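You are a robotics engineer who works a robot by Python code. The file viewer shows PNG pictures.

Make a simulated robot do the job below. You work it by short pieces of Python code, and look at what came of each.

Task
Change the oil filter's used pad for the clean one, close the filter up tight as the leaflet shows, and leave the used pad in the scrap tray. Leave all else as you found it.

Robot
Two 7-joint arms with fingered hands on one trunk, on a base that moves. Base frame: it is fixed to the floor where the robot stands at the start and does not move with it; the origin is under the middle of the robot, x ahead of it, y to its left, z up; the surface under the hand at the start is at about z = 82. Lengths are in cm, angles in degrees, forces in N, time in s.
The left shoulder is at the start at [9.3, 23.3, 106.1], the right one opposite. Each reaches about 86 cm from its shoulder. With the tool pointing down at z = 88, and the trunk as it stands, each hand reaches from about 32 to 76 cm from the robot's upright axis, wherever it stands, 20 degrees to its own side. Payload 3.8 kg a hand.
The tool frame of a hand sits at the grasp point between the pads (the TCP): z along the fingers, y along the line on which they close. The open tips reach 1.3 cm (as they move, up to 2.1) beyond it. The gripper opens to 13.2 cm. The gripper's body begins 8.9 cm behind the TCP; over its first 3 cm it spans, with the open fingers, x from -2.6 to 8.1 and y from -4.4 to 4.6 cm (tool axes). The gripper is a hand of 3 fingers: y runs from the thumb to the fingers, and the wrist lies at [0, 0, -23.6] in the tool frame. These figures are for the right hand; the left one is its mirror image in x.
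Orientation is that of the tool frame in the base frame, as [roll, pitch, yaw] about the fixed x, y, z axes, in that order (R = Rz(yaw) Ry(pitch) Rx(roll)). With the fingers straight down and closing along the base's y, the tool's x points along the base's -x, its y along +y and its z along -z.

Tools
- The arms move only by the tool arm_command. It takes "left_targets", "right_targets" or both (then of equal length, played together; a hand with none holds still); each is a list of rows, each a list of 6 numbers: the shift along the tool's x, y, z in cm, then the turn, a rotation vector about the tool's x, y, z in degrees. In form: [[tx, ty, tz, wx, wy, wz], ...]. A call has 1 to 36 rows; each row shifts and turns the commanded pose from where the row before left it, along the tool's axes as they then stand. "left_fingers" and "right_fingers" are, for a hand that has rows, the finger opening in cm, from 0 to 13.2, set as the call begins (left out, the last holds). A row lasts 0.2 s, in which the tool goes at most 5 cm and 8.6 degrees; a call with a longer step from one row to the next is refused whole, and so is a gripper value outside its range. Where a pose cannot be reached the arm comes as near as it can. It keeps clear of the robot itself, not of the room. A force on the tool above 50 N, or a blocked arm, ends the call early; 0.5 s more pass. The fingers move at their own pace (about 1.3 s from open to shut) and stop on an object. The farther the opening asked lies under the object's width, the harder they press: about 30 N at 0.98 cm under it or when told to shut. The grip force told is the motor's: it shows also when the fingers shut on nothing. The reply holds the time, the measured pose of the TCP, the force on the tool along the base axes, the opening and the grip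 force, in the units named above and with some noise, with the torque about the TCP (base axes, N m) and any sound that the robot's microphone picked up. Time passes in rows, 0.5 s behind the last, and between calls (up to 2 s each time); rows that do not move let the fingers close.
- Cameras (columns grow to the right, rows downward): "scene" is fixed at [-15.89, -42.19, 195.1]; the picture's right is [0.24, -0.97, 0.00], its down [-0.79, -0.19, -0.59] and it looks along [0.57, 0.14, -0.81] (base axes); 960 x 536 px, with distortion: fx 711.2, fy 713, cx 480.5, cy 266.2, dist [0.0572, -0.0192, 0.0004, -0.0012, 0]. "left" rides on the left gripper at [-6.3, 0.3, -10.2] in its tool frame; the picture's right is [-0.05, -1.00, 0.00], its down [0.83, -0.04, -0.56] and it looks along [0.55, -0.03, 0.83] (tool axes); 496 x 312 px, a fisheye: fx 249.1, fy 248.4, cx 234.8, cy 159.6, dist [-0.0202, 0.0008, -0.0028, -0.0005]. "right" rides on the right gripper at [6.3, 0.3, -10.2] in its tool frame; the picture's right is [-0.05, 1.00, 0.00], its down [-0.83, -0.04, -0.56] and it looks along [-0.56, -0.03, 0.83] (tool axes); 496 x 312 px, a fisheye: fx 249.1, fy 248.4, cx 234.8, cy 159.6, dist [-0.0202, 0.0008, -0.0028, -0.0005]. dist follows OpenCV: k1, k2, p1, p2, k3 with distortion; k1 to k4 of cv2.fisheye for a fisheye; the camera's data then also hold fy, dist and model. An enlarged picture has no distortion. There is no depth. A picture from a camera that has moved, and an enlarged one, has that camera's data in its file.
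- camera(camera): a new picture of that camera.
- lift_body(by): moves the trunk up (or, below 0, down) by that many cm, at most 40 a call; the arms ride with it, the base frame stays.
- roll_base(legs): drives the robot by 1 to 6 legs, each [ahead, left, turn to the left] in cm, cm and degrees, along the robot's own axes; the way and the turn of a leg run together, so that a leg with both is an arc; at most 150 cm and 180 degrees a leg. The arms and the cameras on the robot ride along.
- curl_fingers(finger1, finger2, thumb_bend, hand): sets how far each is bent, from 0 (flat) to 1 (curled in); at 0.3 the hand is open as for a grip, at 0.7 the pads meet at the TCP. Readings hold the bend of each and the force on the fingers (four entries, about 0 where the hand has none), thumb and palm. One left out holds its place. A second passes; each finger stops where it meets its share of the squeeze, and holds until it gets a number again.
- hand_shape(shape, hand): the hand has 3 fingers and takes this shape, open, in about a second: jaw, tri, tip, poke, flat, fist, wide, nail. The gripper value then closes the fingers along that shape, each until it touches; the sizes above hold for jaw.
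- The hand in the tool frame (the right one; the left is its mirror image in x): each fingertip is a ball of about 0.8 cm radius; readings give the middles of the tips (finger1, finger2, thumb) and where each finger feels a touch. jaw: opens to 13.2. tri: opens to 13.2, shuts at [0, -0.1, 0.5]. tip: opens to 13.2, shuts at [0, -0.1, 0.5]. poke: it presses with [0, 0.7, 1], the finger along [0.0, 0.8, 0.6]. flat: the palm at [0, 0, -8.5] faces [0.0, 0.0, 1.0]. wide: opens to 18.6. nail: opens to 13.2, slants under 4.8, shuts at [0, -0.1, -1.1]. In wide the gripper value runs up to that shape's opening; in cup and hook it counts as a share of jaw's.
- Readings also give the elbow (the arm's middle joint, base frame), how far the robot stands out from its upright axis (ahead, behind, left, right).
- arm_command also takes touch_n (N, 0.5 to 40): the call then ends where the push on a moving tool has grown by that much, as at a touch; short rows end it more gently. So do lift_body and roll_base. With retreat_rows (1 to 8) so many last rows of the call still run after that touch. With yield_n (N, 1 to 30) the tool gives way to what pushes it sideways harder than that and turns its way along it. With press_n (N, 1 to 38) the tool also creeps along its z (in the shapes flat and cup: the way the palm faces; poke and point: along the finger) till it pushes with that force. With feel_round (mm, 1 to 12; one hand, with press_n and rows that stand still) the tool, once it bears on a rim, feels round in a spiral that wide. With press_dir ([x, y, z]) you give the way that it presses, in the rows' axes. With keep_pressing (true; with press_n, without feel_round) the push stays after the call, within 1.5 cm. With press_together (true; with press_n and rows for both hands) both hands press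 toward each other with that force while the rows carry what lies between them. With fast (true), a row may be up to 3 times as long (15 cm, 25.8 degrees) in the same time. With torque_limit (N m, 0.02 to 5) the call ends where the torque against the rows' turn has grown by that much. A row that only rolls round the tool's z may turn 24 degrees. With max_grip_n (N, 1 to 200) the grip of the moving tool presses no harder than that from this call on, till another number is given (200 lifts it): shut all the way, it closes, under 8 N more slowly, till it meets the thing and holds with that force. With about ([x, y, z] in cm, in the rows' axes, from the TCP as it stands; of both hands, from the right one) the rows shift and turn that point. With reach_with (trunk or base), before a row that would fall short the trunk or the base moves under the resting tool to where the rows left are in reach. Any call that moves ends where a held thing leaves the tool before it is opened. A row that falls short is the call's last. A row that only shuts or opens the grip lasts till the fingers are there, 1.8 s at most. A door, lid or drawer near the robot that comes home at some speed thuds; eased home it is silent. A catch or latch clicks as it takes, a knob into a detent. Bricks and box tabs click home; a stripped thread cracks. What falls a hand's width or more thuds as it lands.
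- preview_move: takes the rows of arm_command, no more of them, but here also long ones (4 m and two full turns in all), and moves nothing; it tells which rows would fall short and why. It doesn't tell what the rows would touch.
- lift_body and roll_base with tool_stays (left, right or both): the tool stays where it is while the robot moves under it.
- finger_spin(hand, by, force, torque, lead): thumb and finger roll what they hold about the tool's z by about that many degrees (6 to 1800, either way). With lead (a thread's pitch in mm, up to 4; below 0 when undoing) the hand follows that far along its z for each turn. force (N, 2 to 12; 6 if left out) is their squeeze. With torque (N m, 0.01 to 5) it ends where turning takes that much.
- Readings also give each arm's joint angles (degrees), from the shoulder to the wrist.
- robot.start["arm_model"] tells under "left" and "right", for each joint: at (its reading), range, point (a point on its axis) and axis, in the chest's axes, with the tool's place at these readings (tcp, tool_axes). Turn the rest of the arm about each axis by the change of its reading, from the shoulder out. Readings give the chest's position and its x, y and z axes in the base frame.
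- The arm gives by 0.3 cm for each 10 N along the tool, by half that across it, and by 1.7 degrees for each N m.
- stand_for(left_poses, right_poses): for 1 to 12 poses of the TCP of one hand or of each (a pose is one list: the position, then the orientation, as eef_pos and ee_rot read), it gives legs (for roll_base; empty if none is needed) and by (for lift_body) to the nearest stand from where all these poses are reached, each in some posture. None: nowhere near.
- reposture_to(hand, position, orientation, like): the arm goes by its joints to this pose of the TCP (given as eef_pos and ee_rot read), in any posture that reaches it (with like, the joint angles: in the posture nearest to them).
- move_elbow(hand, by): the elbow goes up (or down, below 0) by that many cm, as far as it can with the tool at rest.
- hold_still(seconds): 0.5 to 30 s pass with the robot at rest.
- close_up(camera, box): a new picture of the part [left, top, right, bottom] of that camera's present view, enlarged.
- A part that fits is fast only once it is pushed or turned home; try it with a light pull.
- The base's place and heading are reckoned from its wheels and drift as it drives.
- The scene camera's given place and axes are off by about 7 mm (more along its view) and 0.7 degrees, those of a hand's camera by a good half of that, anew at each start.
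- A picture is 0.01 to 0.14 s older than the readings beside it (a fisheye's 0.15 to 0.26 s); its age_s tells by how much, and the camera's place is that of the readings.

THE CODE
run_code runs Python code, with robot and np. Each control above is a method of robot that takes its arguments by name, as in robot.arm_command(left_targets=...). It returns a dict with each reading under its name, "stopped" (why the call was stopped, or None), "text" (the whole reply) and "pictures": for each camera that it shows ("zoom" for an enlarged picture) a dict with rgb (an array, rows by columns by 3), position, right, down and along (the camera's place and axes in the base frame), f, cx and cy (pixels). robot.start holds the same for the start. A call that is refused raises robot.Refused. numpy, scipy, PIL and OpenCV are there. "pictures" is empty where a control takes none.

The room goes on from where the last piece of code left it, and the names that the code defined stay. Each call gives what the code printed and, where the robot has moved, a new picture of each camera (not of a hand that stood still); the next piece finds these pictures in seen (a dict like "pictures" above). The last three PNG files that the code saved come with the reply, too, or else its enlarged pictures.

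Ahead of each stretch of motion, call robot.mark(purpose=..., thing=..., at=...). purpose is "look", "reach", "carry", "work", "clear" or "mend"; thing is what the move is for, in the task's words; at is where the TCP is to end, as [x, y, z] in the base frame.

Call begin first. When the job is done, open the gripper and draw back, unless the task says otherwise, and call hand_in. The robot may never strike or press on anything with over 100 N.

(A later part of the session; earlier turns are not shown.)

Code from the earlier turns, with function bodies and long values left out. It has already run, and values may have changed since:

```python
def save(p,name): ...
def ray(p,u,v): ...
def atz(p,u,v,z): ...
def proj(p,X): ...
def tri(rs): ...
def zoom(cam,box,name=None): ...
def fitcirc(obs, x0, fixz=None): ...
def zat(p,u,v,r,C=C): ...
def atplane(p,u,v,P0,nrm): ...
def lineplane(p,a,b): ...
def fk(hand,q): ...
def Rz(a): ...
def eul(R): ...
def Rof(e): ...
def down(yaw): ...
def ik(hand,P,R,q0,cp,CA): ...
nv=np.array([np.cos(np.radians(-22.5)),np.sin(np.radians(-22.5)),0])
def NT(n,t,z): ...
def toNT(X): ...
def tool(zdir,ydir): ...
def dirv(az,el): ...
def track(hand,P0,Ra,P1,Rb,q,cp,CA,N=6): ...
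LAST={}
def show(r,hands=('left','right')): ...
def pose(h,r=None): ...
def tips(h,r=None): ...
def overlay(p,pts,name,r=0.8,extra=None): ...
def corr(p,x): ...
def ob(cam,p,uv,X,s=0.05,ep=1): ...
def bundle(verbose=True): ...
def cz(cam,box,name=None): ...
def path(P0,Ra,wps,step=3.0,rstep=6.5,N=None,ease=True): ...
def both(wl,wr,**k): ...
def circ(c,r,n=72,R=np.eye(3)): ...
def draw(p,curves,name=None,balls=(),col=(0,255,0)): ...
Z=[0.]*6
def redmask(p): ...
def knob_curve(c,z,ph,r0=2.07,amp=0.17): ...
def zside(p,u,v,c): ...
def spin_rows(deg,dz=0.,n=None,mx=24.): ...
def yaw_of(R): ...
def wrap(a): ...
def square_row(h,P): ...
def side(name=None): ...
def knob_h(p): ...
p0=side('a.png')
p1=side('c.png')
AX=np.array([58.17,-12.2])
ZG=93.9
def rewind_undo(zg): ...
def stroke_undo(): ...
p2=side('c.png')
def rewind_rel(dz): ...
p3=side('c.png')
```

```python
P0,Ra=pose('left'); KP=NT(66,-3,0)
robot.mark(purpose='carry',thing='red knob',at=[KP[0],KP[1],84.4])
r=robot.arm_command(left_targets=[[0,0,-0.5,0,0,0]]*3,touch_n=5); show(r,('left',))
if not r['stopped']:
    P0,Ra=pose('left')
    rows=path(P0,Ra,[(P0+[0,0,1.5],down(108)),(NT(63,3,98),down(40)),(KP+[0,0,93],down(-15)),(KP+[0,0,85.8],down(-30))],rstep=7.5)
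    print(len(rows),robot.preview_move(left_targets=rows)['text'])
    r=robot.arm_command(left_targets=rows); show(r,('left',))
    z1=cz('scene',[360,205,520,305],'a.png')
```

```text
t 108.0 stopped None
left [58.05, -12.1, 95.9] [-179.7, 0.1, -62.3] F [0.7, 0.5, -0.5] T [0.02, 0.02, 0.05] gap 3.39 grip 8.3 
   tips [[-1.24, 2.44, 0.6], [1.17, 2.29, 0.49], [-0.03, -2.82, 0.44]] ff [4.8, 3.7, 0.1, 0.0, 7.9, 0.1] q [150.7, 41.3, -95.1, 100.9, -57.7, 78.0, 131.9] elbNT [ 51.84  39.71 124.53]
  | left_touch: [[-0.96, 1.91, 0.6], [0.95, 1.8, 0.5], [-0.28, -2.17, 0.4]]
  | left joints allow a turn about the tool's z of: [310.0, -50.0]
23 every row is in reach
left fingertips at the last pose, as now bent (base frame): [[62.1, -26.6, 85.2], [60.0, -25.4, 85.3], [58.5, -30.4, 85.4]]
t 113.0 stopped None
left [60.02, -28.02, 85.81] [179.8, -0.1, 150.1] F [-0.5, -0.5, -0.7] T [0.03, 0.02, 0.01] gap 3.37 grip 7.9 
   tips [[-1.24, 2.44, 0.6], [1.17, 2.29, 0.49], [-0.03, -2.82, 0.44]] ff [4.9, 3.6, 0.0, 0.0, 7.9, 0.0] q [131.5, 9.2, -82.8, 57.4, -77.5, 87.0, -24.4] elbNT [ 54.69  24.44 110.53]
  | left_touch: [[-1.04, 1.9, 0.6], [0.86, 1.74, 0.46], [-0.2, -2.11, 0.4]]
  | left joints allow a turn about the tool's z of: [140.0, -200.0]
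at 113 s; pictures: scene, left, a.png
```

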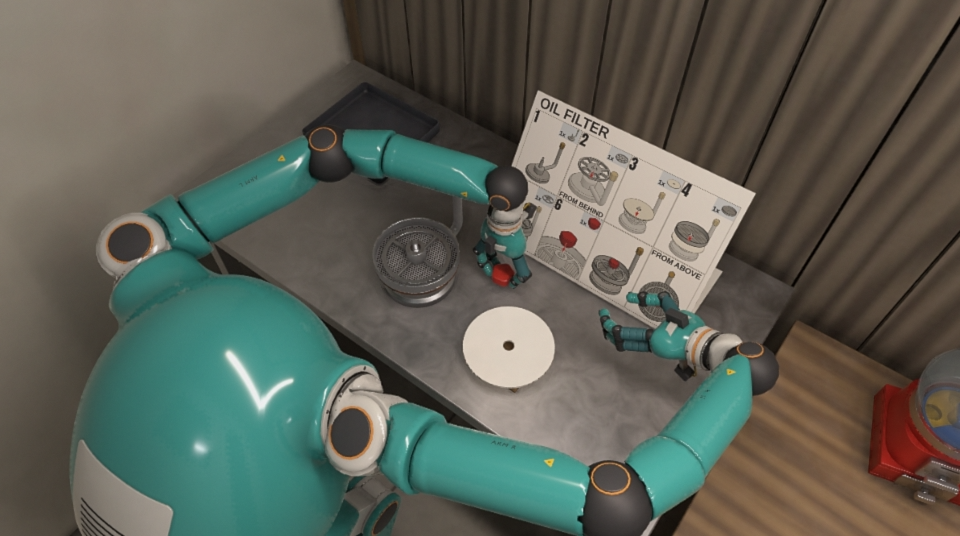

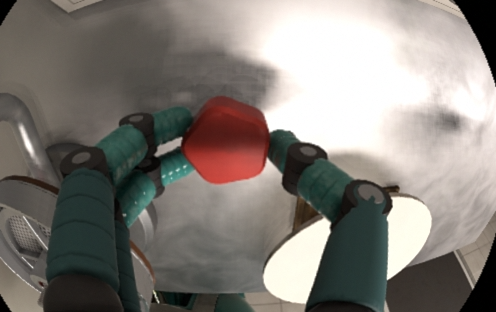

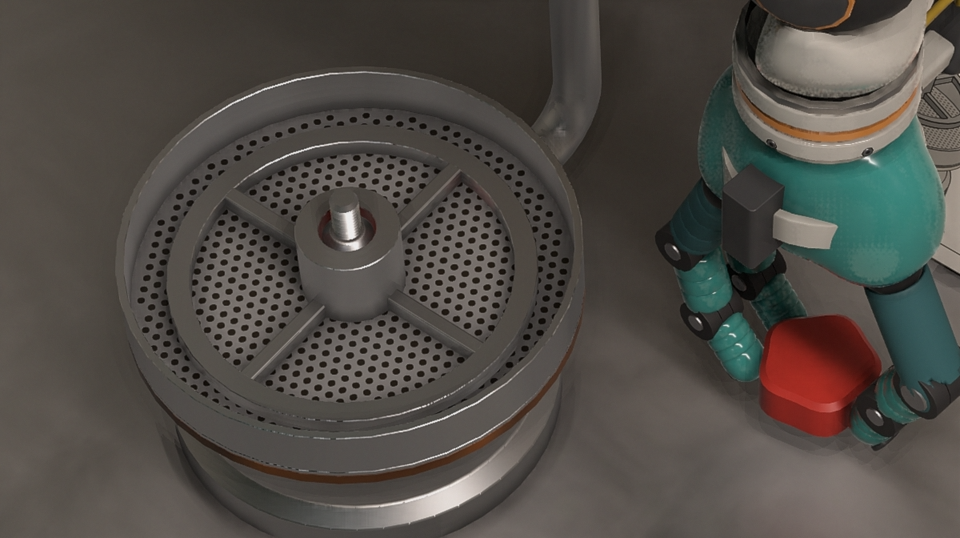

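```python
r=robot.arm_command(left_targets=[[0,0,0.4,0,0,0]]*2+[[0,0,0.15,0,0,0]]*10,touch_n=2.5); show(r,('left',))
zk1=cz('scene',[395,228,440,268],'a.png'); zsd=side('b.png'); zk2=cz('left',[150,70,300,210],'c.png')
```

```text
t 115.7 stopped stopped in row 11 (left hand): the force on the tool changed by as much as was asked; the commanded pose now lies on the row's line, as far along as the tool got
left [60.02, -28.06, 84.1] [179.9, 0.0, 149.9] F [0.3, 0.3, 1.0] T [-0.02, 0.0, 0.0] gap 3.33 grip 9.2 
   tips [[-1.3, 2.4, 0.47], [1.17, 2.29, 0.49], [0.08, -2.7, 0.44]] ff [6.0, 3.6, 0.0, 0.0, 9.0, 0.0] q [130.0, 9.1, -83.7, 58.2, -78.5, 85.5, -24.2] elbNT [ 54.85  24.86 109.29]
  | left_touch: [[-0.96, 1.87, 0.51], [0.92, 1.79, 0.5], [-0.21, -2.13, 0.36]]
  | left joints allow a turn about the tool's z of: [140.0, -200.0]
  | stopped in row 11 (left hand): the force on the tool changed by as much as was asked; the commanded pose now lies on the row's line, as far along as the tool got
at 116 s; pictures: scene, left, a.png, b.png, c.png
```

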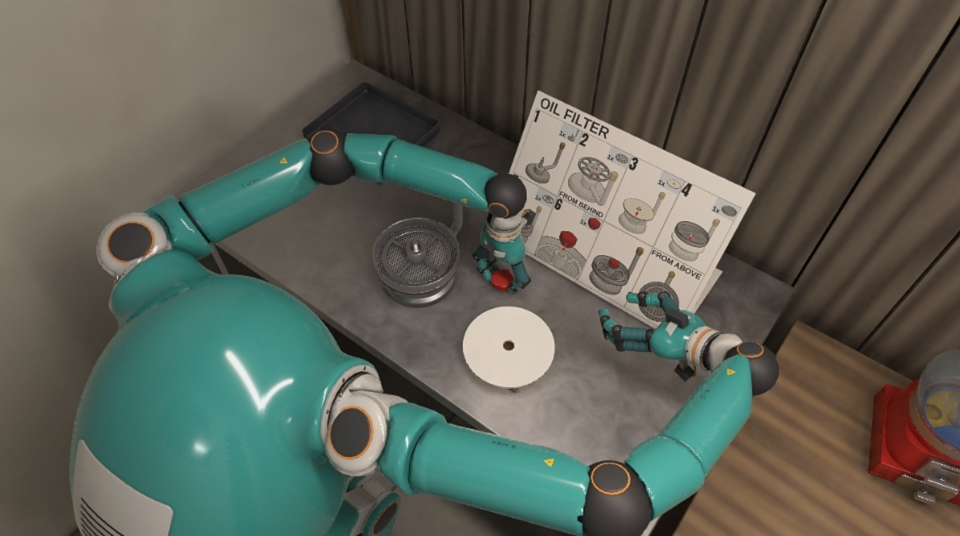

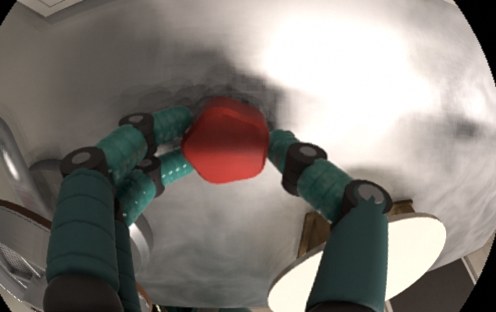

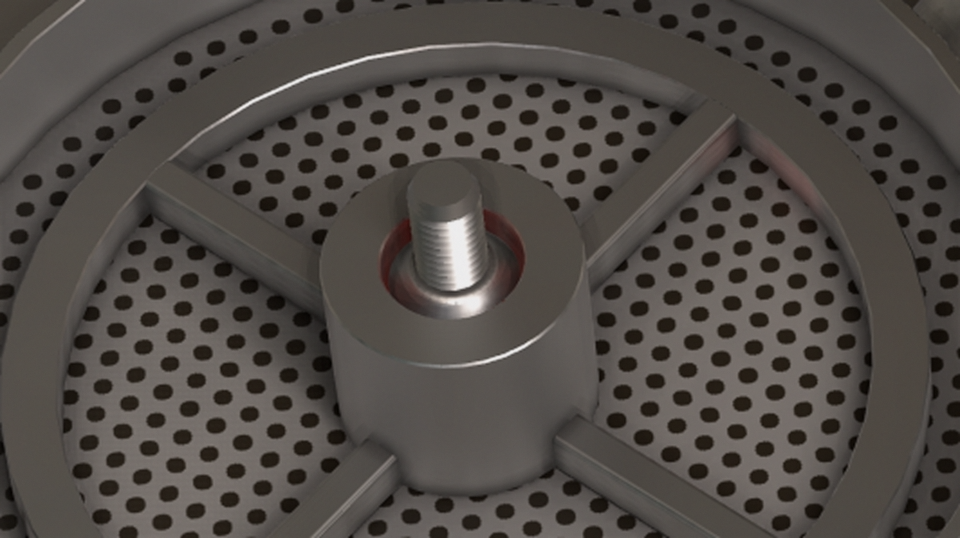

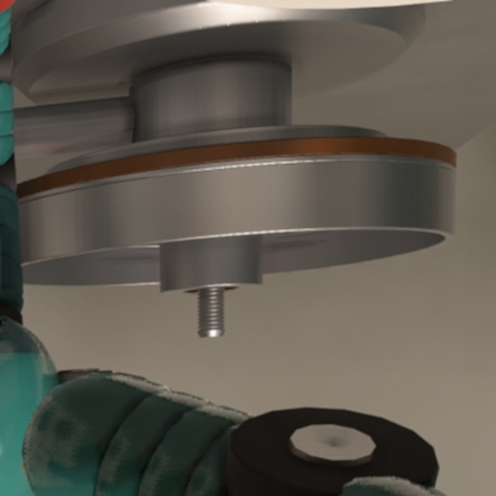

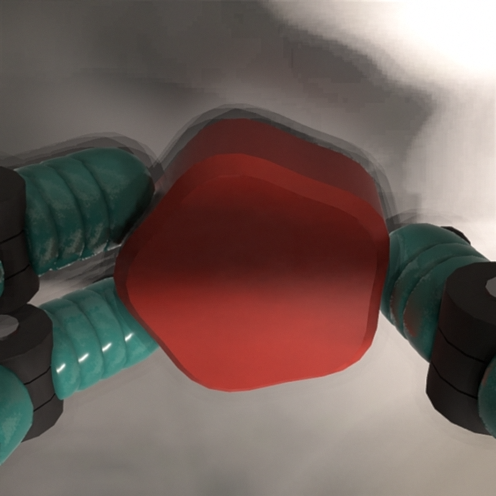

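```python
KNOB=pose('left')
print('hub',atz(zk1,453,262,91.35),'stud',atz(zk1,445,190,93.1),zside(zsd,211,337,AX),zside(zsd,211,288,AX))
AX=np.array([58.16,-12.18])
P0,Ra=pose('left')
robot.mark(purpose='reach',thing='clamping wheel',at=[*AX,90.8])
rows=[Z,Z]+path(P0,Ra,[(P0+[0,0,5],Ra),(NT(64.5,0,96),down(-22)),([*AX,97.5],down(-3)),([*AX,94.2],down(0))])
r=robot.arm_command(left_targets=rows,left_fingers=5.4); show(r,('left',))
z1=cz('left',[130,10,330,200]); z2=cz('scene',[365,205,465,290])
cv=[circ([*AX,91.35],1.8),circ([*AX,93.1],0.47),circ([*AX,90.25],7.95)]
draw(z1,cv,'a.png',tips('left')); draw(z2,cv,'b.png',tips('left'))
```

```text
hub [ 58.23 -12.1   91.35] stud [ 58.13 -12.17  93.1 ] [ 58.35 -12.26  93.36] [ 58.34 -12.26  91.6 ]
t 119.8 stopped None
left [58.01, -12.11, 94.19] [179.9, 0.0, -179.9] F [-0.1, -0.1, 0.4] T [0.02, 0.02, 0.05] gap 5.37 grip 0.0 
   tips [[-1.14, 3.54, 0.62], [1.26, 3.48, 0.5], [0.06, -3.61, 0.41]] ff [0.0, 0.0, 0.1, 0.0, 0.0, 0.0] q [136.6, 40.5, -79.0, 102.1, -69.1, 88.7, 21.3] elbNT [ 54.66  40.91 117.57]
  | left joints allow a turn about the tool's z of: [190.0, -170.0]
at 120 s; pictures: scene, left, a.png, b.png
```

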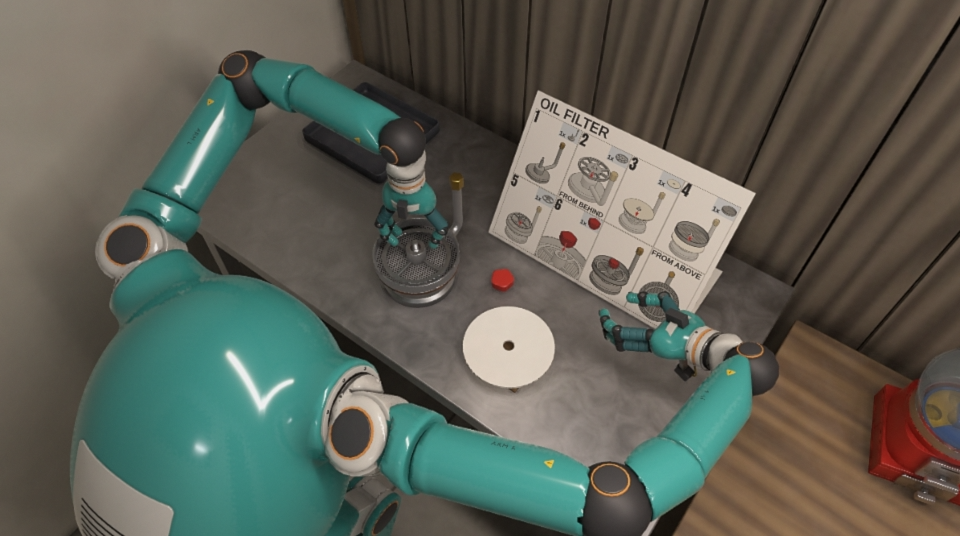

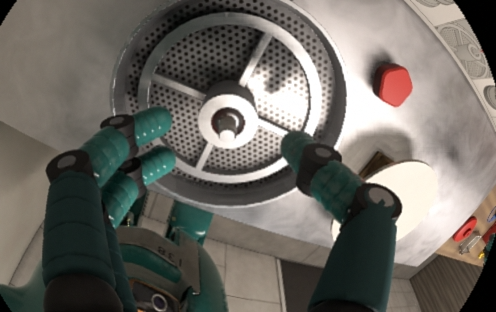

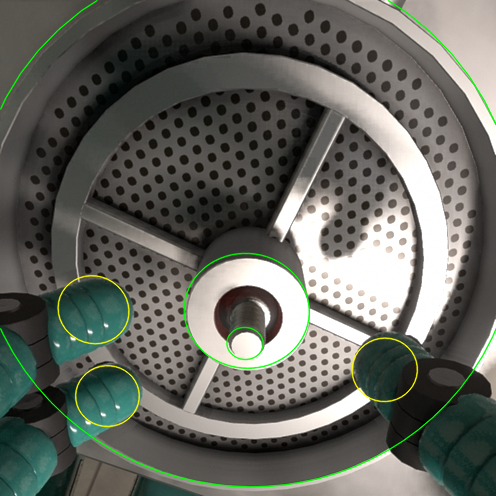

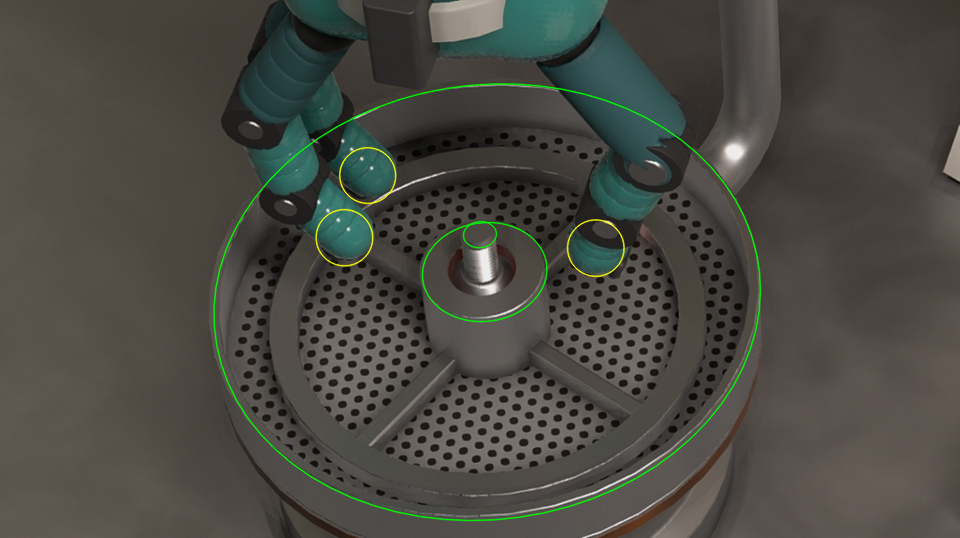

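```python
def go(wps,h='left',pre=(),post=(),step=3.0,rstep=6.5,**k):
    rows=list(pre)+path(*pose(h),wps,step=step,rstep=rstep)+list(post)
    r=robot.arm_command(**{h+'_targets':rows},**k); show(r,(h,)); return r
r=go([([58.14,-12.17,90.85],down(0))],step=1.5)
r=robot.arm_command(left_targets=[Z],left_fingers=0,max_grip_n=15); show(r,('left',))
WGRIP=pose('left'); wref=cz('left',[150,60,300,200],'a.png')
WP=NT(77,23.5,0)
robot.mark(purpose='carry',thing='clamping wheel',at=[WP[0],WP[1],84.6])
r=robot.arm_command(left_targets=[[0,0,-0.5,0,0,0]]*13+[Z,Z],touch_n=7); show(r,('left',))
side('b.png');
```

```text
t 121.1 stopped None
left [58.23, -12.24, 90.78] [179.9, 0.0, -179.9] F [0.7, -0.1, 0.1] T [0.0, -0.01, -0.02] gap 5.37 grip 0.1 
   tips [[-1.14, 3.54, 0.62], [1.26, 3.48, 0.5], [0.06, -3.61, 0.41]] ff [0.0, 0.0, 0.0, 0.0, 0.0, 0.0] q [133.7, 39.8, -80.8, 103.8, -72.6, 85.9, 22.3] elbNT [ 55.44  40.84 116.13]
  | left joints allow a turn about the tool's z of: [190.0, -170.0]
t 122.6 stopped None
left [58.24, -12.25, 90.76] [179.9, 0.0, -179.9] F [-0.1, -0.7, 0.1] T [0.0, -0.01, 0.02] gap 2.56 grip 15.0 
   tips [[-1.2, 2.05, 0.54], [1.18, 2.12, 0.5], [0.02, -2.15, 0.48]] ff [4.4, 4.8, 0.1, 0.0, 9.6, 0.0] q [133.6, 39.8, -80.8, 103.8, -72.6, 85.9, 22.3] elbNT [ 55.44  40.84 116.13]
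  | left_mean force: [-0.17, 0.07, 0.04]
  | left_touch: [[-0.67, 1.57, 0.44], [0.76, 1.8, 0.51], [0.04, -1.59, 0.33]]
  | right_mean force: [0.03, 0.12, 0.18]
  | left joints allow a turn about the tool's z of: [190.0, -170.0]
t 125.8 stopped None
left [58.25, -12.15, 97.4] [179.9, 0.0, -179.9] F [0.5, 0.4, -1.5] T [-0.03, 0.03, 0.0] gap 2.57 grip 15.4 
   tips [[-1.2, 2.05, 0.54], [1.18, 2.12, 0.5], [0.02, -2.15, 0.48]] ff [7.8, 7.7, 0.1, 0.0, 14.2, 0.0] q [138.6, 40.6, -76.5, 99.3, -66.8, 92.2, 20.0] elbNT [ 54.5   40.43 118.7 ]
  | left_mean force: [-0.43, 0.26, -2.76]
  | left_touch: [[-0.8, 1.63, 0.54], [0.75, 1.73, 0.45], [-0.05, -1.46, 0.41]]
  | right_mean force: [-0.12, -0.33, 0.16]
  | left joints allow a turn about the tool's z of: [190.0, -170.0]
at 126 s; pictures: scene, left, a.png, b.png
```

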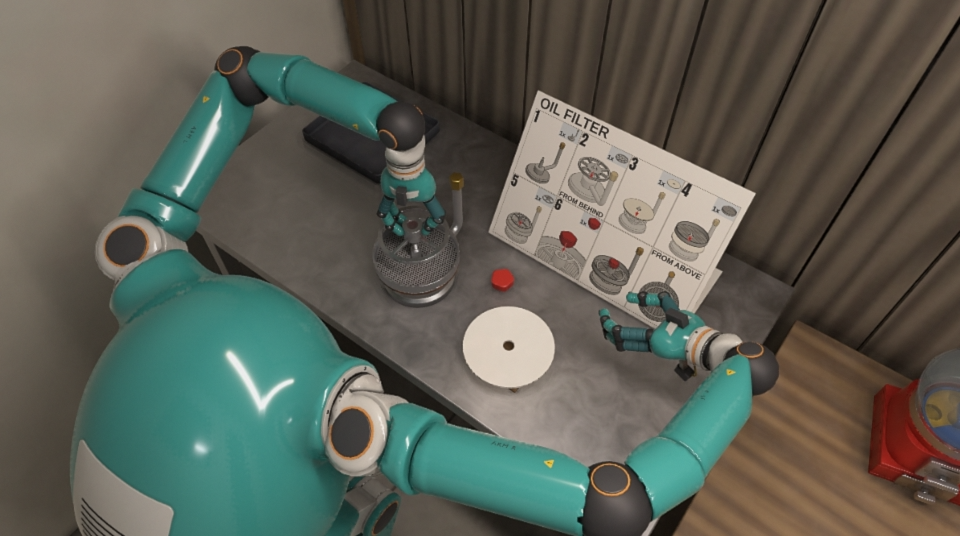

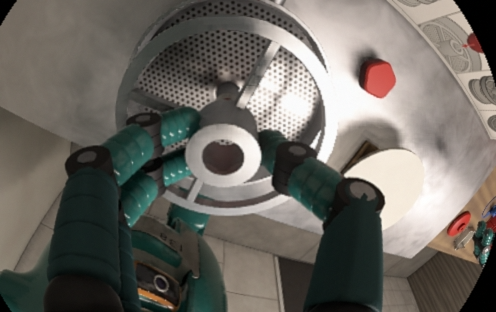

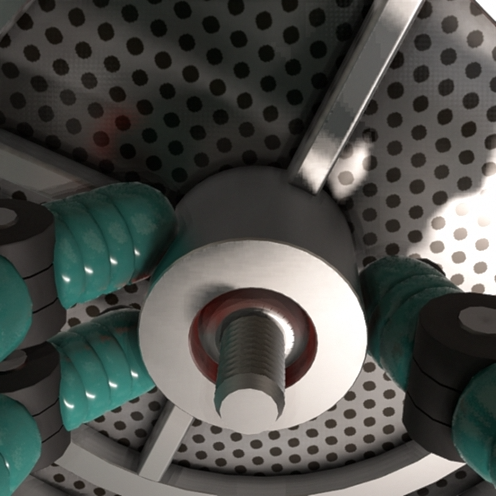

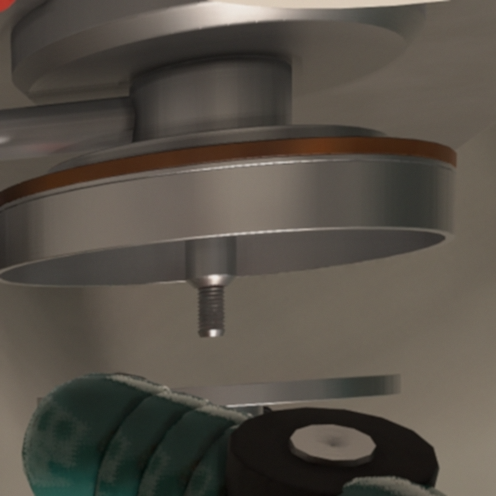

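```python
r=go([(NT(64,22,97.3),down(0)),(NT(75,23.5,92),down(0)),(WP+[0,0,85.6],down(0))],step=2.6)
r=robot.arm_command(left_targets=[[0,0,0.3,0,0,0]]*2+[[0,0,0.15,0,0,0]]*9,touch_n=3); show(r,('left',))
z1=cz('scene',[385,228,450,280],'a.png')
```

```text
t 129.3 stopped None
left [79.97, -7.96, 85.5] [-180.0, -0.2, 179.5] F [0.6, 0.4, -1.8] T [0.01, -0.02, -0.02] gap 2.61 grip 15.5 
   tips [[-1.2, 2.05, 0.54], [1.18, 2.12, 0.5], [-0.02, -2.09, 0.42]] ff [8.2, 7.7, 0.0, 0.0, 14.0, 0.1] q [121.4, 44.0, -82.9, 71.4, -80.5, 87.2, -16.9] elbNT [ 56.13  44.54 110.2 ]
  | left_touch: [[-0.83, 1.6, 0.46], [0.79, 1.74, 0.43], [-0.03, -1.52, 0.42]]
  | left joints allow a turn about the tool's z of: [150.0, -190.0]
t 131.4 stopped stopped in row 8 (left hand): the force on the tool changed by as much as was asked; the commanded pose now lies on the row's line, as far along as the tool got
left [79.96, -7.93, 84.38] [-180.0, -0.2, 179.5] F [-0.9, 0.4, -0.9] T [0.0, 0.02, 0.02] gap 2.62 grip 15.0 
   tips [[-1.2, 2.05, 0.54], [1.18, 2.12, 0.5], [-0.02, -2.09, 0.42]] ff [8.6, 8.3, 0.0, 0.0, 14.4, 0.0] q [120.4, 43.6, -83.2, 71.3, -81.1, 86.2, -16.9] elbNT [ 56.09  44.55 109.53]
  | left_touch: [[-0.76, 1.62, 0.54], [0.79, 1.75, 0.45], [0.06, -1.48, 0.37]]
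  | left joints allow a turn about the tool's z of: [150.0, -190.0]
  | stopped in row 8 (left hand): the force on the tool changed by as much as was asked; the commanded pose now lies on the row's line, as far along as the tool got
at 131 s; pictures: scene, left, a.png
```

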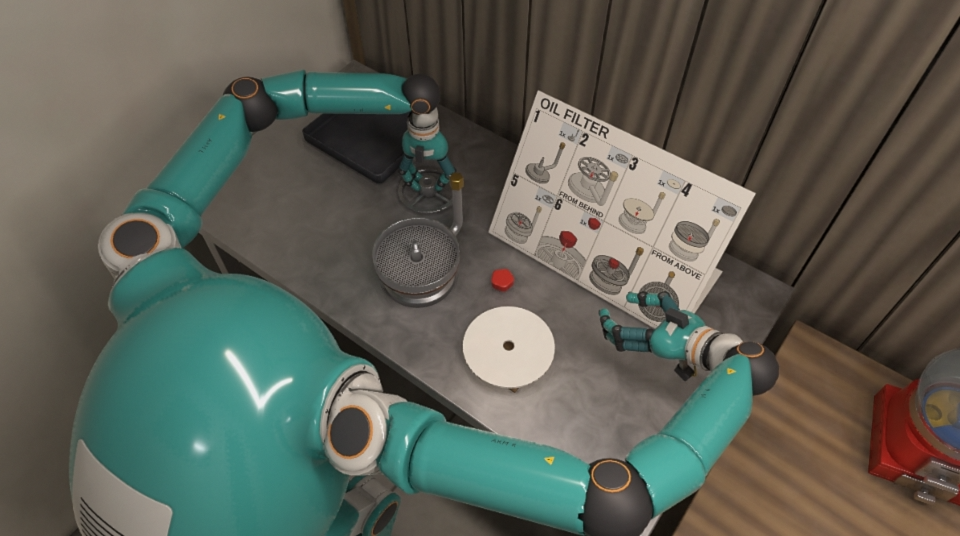

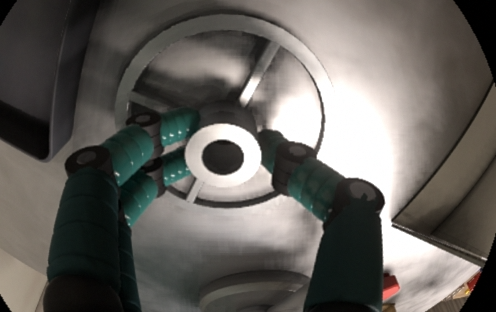

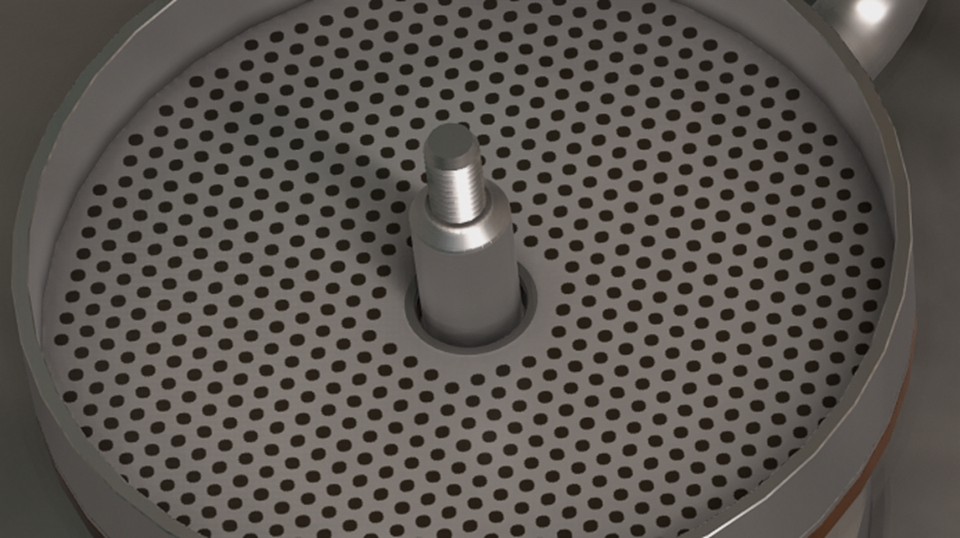

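```python
WHEEL=pose('left'); P0,Ra=WHEEL
robot.mark(purpose='reach',thing='perforated pan',at=[*AX,88.9])
r=go([(P0+[0,0,5],Ra),(NT(67,21,95.5),down(7)),([*AX,96.5],down(15))],pre=[Z,Z],left_fingers=5.4)
r=robot.hand_shape(shape='wide',hand='left'); show(r,('left',))
z2=cz('scene',[335,165,495,305]); z1=cz('left',[100,0,380,230])
cv=[circ([*AX,93.1],0.47),circ([*AX,90.25],7.95),circ([*AX,87.9],7.95)]
draw(z1,cv,'a.png',tips('left')); draw(z2,cv,'b.png',tips('left'))
z3=cz('right',[250,60,380,200]); draw(z3,cv,'c.png',tips('left'));
```

```text
t 135.6 stopped None
left [58.18, -12.27, 96.32] [-180.0, 0.2, -164.8] F [0.5, 0.8, 0.1] T [-0.02, -0.03, -0.01] gap 5.35 grip 0.0 
   tips [[-1.21, 3.52, 0.53], [1.2, 3.51, 0.46], [0.08, -3.58, 0.38]] ff [0.1, 0.1, 0.0, 0.0, 0.1, 0.0] q [136.2, 40.2, -76.6, 100.6, -68.9, 91.3, 36.1] elbNT [ 54.71  40.59 118.4 ]
  | left joints allow a turn about the tool's z of: [210.0, -150.0]
t 136.5 stopped None
left [58.31, -12.33, 96.41] [-179.9, 0.1, -164.8] F [-0.1, -0.4, 0.0] T [0.0, 0.0, 0.01] gap 14.81 grip 0.1 
   tips [[-1.22, 10.01, -1.08], [1.13, 10.01, -1.05], [-0.04, -9.56, -0.94]] ff [0.0, 0.0, 0.0, 0.0, 0.0, 0.1] q [136.2, 40.1, -76.5, 100.4, -68.9, 91.3, 35.9] elbNT [ 54.75  40.54 118.52]
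at 137 s; pictures: scene, left, a.png, b.png, c.png
```

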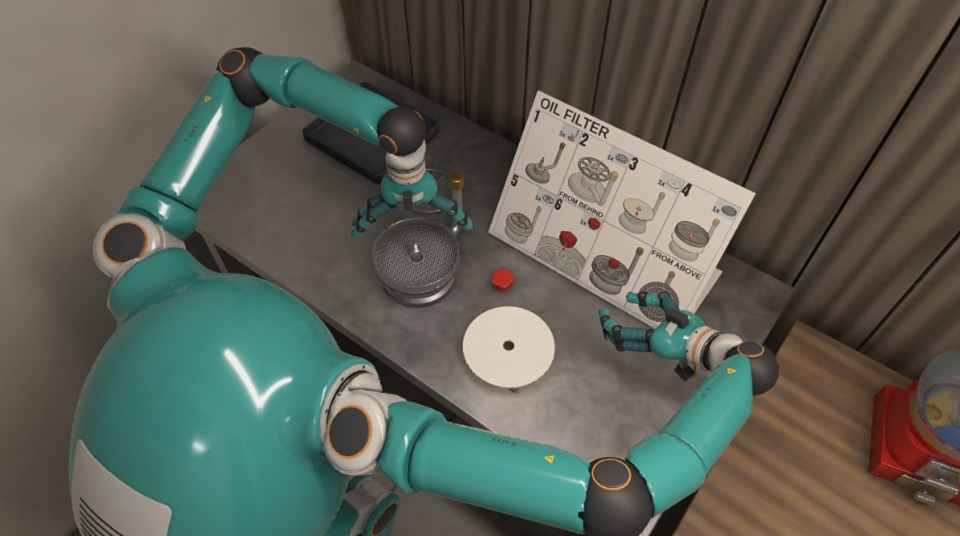

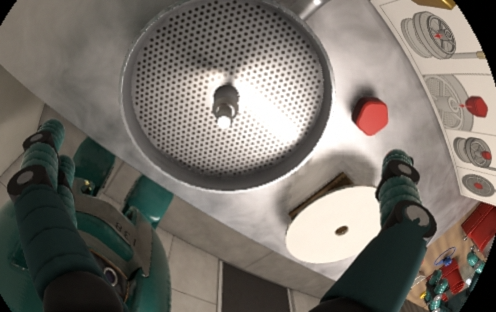

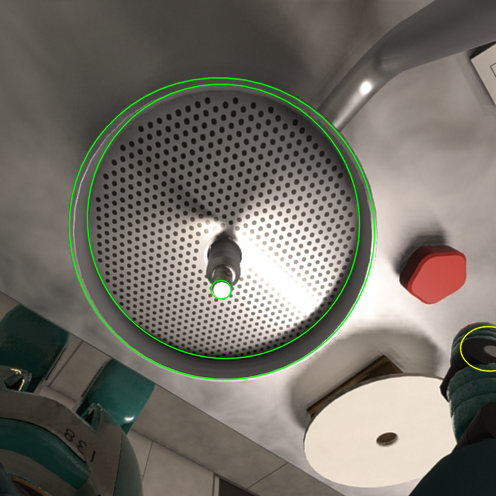

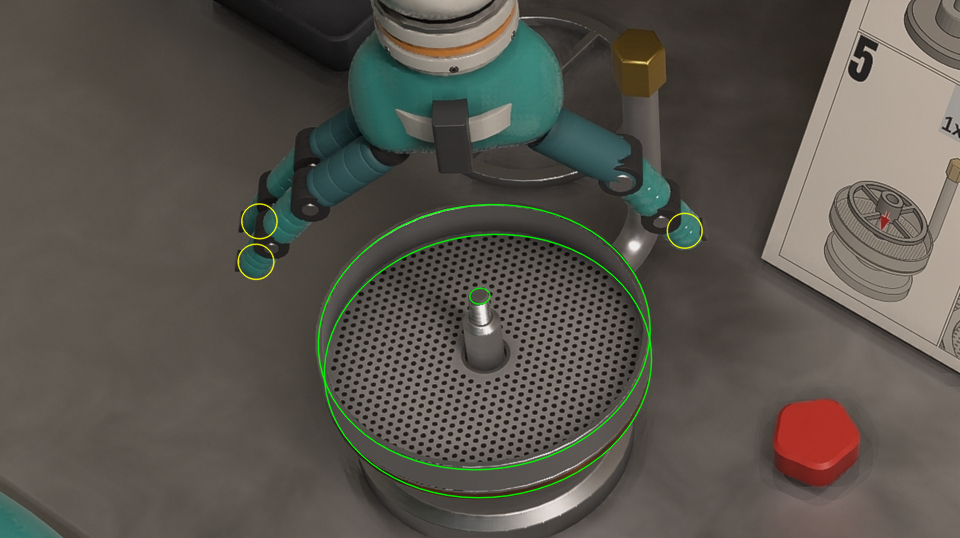

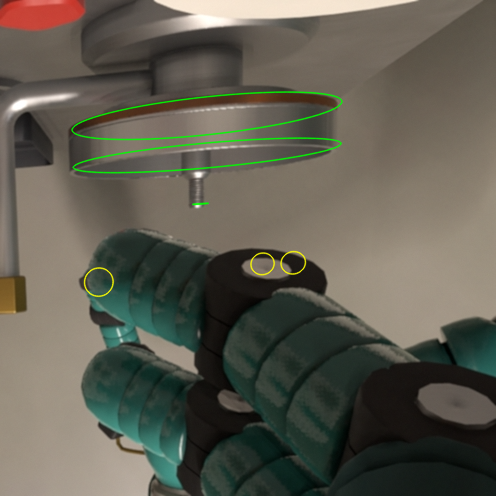

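```python
P0,Ra=pose('left')
z2=cz('scene',[345,185,485,245],'a.png')
def intool(p,uv,x,P0=None,Ra=None):
    if P0 is None: P0,Ra=pose('left')
    return Ra.T@(atplane(p,*uv,P0+Ra[:,0]*x,Ra[:,0])-P0)
zz=cz('scene',[335,165,495,305])
for uv,x in [((621,181),1.15),((662,222),1.05),((685,230),0),((310,207),2.35),((272,248),2.2),((256,262),1.17)]: print(intool(zz,uv,x))
```

```text
[ 1.15 -6.84 -6.  ]
[ 1.05 -8.57 -2.94]
[ 0.   -9.59 -1.02]
[ 2.35  6.78 -6.28]
[ 2.2   8.87 -3.31]
[ 1.17  9.99 -1.05]
at 137 s; pictures: a.png
```

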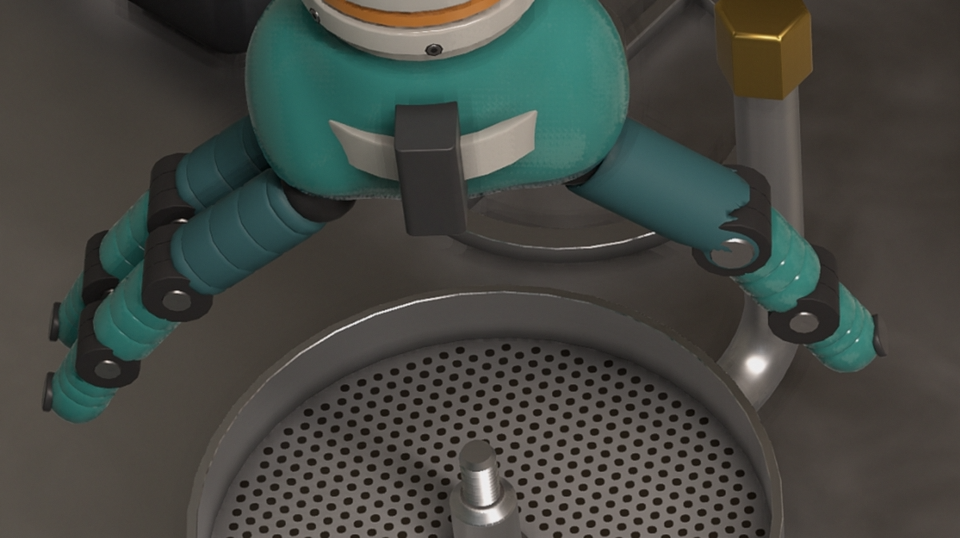

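```python
r=go([([58.16,-12.2,89.35],down(15))],step=2.2,left_fingers=17.8)
r=robot.arm_command(left_targets=[Z],left_fingers=12,max_grip_n=16); show(r,('left',))
z3=cz('right',[250,50,380,150],'a.png'); z2=cz('scene',[345,205,485,305],'b.png')
```

```text
t 138.2 stopped None
left [58.03, -12.18, 89.44] [-179.9, 0.1, -164.8] F [-0.4, 0.6, -0.7] T [-0.01, -0.01, -0.03] gap 17.78 grip 0.1 
   tips [[-1.21, 9.68, -1.0], [1.3, 9.54, -0.91], [-0.02, -9.82, -1.18]] ff [0.1, 0.0, 0.0, 0.0, 0.0, 0.1] q [131.5, 39.3, -81.5, 104.8, -75.0, 84.5, 38.4] elbNT [ 55.37  40.81 115.17]
  | left joints allow a turn about the tool's z of: [210.0, -160.0]
t 139.4 stopped None
left [58.1, -12.13, 89.55] [-179.9, 0.1, -164.8] F [0.4, 0.6, 3.3] T [-0.08, 0.01, 0.0] gap 15.77 grip 16.0 
   tips [[-1.28, 8.54, -0.2], [1.21, 8.52, -0.15], [0.0, -8.65, -0.27]] ff [7.7, 8.1, 0.0, 0.1, 15.1, 0.0] q [131.6, 39.4, -81.4, 104.9, -74.9, 84.6, 38.4] elbNT [ 55.86  40.24 114.99]
  | left_mean force: [-0.65, 0.08, 1.32]
  | left_touch: [[-1.09, 7.74, -1.0], [1.06, 7.92, -1.03], [-0.1, -7.81, -0.97]]
  | right_mean force: [0.1, 0.19, 0.05]
  | left joints allow a turn about the tool's z of: [210.0, -160.0]
at 139 s; pictures: scene, left, a.png, b.png
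```

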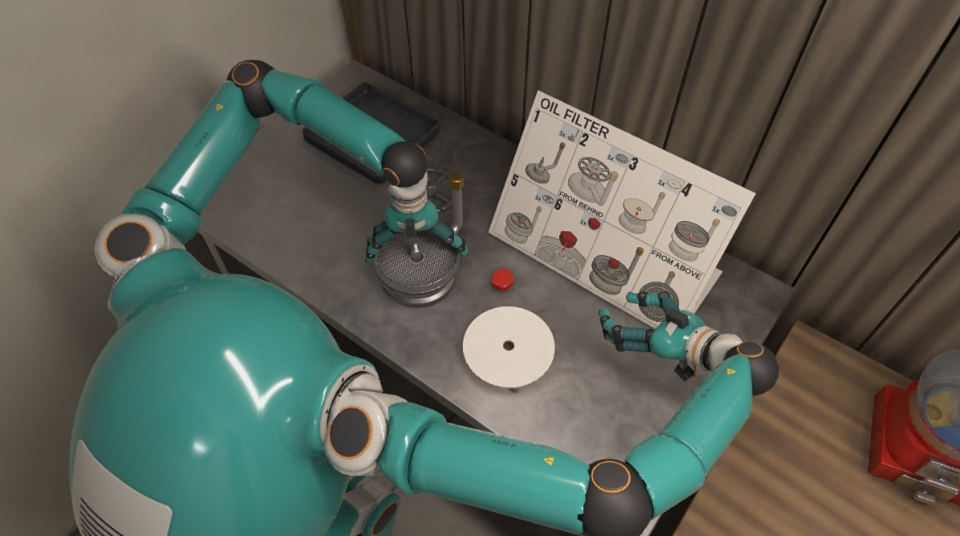

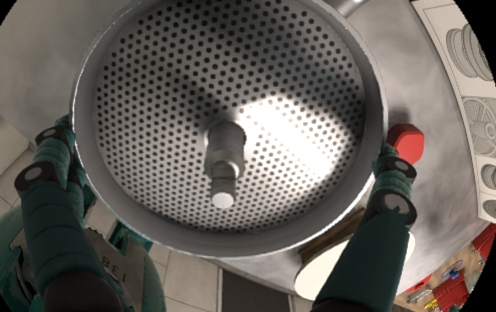

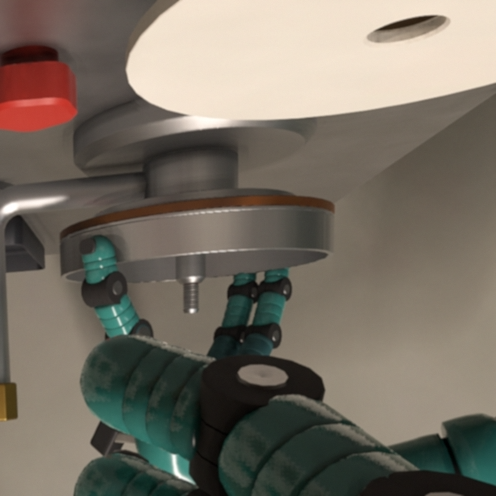

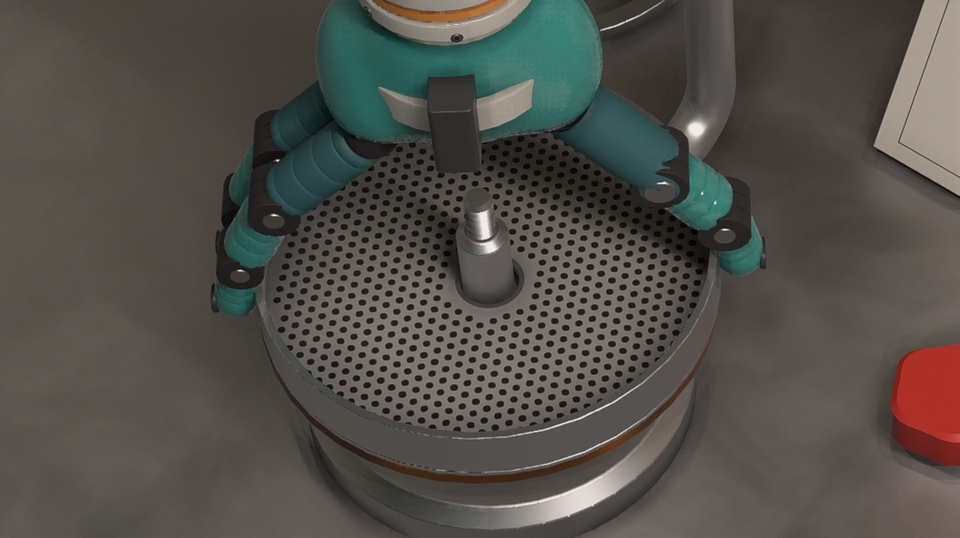

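```python
PGRIP=pose('left'); pref=cz('left',[150,80,300,230])
PP=NT(60,31,0)
robot.mark(purpose='carry',thing='perforated pan',at=[PP[0],PP[1],83.5])
r=robot.arm_command(left_targets=[[0,0,-0.3,0,0,0]]*2+[[0,0,-0.5,0,0,0]]*12+[Z,Z],touch_n=10); show(r,('left',))
z3=cz('right',[255,60,365,140],'a.png'); z2=cz('scene',[345,195,485,305],'b.png')
```

```text
t 143.0 stopped None
left [58.07, -12.23, 96.01] [-180.0, 0.2, -164.8] F [0.2, -0.1, -1.8] T [0.0, 0.01, 0.0] gap 15.6 grip 16.4 
   tips [[-1.28, 8.54, -0.2], [1.21, 8.52, -0.15], [0.0, -8.65, -0.27]] ff [7.4, 8.3, 0.1, 0.0, 15.6, 0.0] q [136.6, 40.4, -76.9, 101.0, -68.8, 90.8, 36.2] elbNT [ 54.76  40.54 117.99]
  | left_mean force: [-0.12, -0.22, -1.45]
  | left_touch: [[-1.09, 7.71, -0.95], [1.05, 7.76, -0.91], [-0.11, -7.94, -0.92]]
  | right_mean force: [0.09, -0.21, -0.21]
  | left joints allow a turn about the tool's z of: [210.0, -150.0]
at 143 s; pictures: scene, left, a.png, b.png
```

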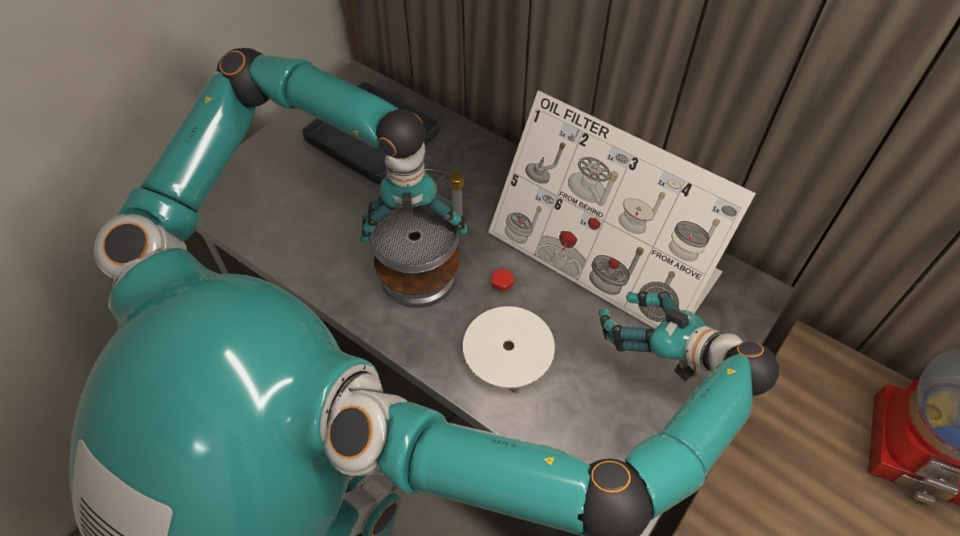

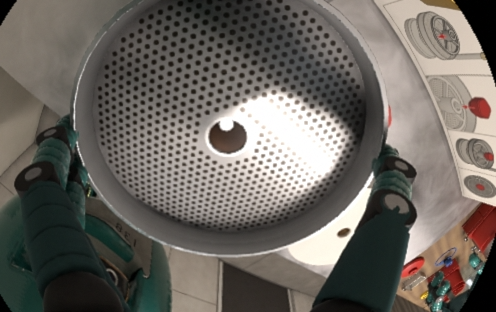

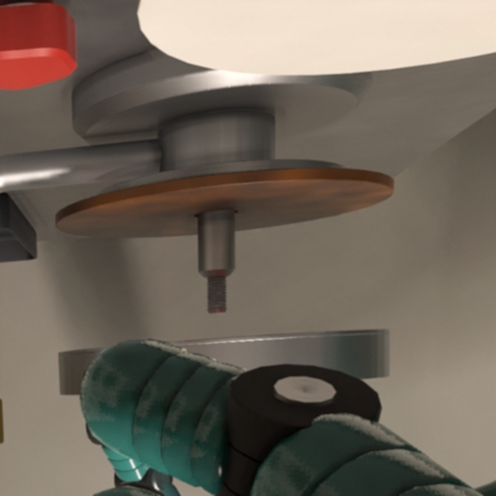

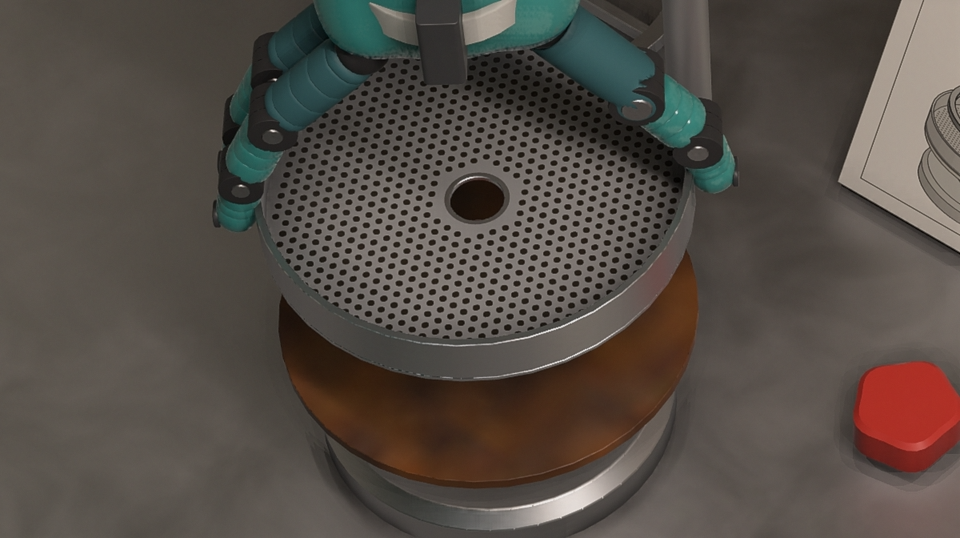

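```python
r=go([(NT(58.6,21,96),down(15)),(NT(59.8,30.3,92),down(15)),(PP+[0,0,84.7],down(15))],step=2.4)
r=robot.arm_command(left_targets=[[0,0,0.3,0,0,0]]*2+[[0,0,0.15,0,0,0]]*9,touch_n=3); show(r,('left',))
z2=cz('scene',[355,215,485,305],'a.png'); z3=cz('right',[265,62,360,130],'b.png')
```

```text
t 146.2 stopped None
left [67.37, 5.78, 84.48] [179.8, -0.4, -165.3] F [-0.1, -0.2, -0.6] T [-0.02, 0.01, -0.01] gap 15.59 grip 15.7 
   tips [[-1.19, 8.39, -0.2], [1.21, 8.52, -0.15], [0.0, -8.65, -0.27]] ff [7.4, 8.4, 0.0, 0.0, 15.4, 0.0] q [118.1, 72.1, -82.1, 121.0, -81.2, 82.4, 19.1] elbNT [ 48.18  58.27 111.79]
  | left_touch: [[-1.06, 7.65, -0.86], [1.01, 7.84, -0.9], [-0.06, -7.75, -0.96]]
  | left joints allow a turn about the tool's z of: [190.0, -150.0]
t 148.4 stopped stopped in row 9 (left hand): the force on the tool changed by as much as was asked; the commanded pose now lies on the row's line, as far along as the tool got
left [67.44, 5.73, 83.25] [-179.9, -0.4, -165.2] F [0.7, 0.0, 0.6] T [-0.02, -0.01, 0.02] gap 15.59 grip 15.7 
   tips [[-1.19, 8.39, -0.2], [1.21, 8.52, -0.15], [0.0, -8.65, -0.27]] ff [7.4, 8.4, 0.1, 0.0, 15.6, 0.0] q [116.6, 71.8, -82.5, 121.3, -83.1, 81.0, 19.5] elbNT [ 48.34  58.32 111.09]
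  | left_touch: [[-1.13, 7.78, -1.01], [1.05, 7.79, -0.92], [-0.08, -7.9, -0.85]]
  | left joints allow a turn about the tool's z of: [190.0, -150.0]
  | stopped in row 9 (left hand): the force on the tool changed by as much as was asked; the commanded pose now lies on the row's line, as far along as the tool got
at 148 s; pictures: scene, left, a.png, b.png
```

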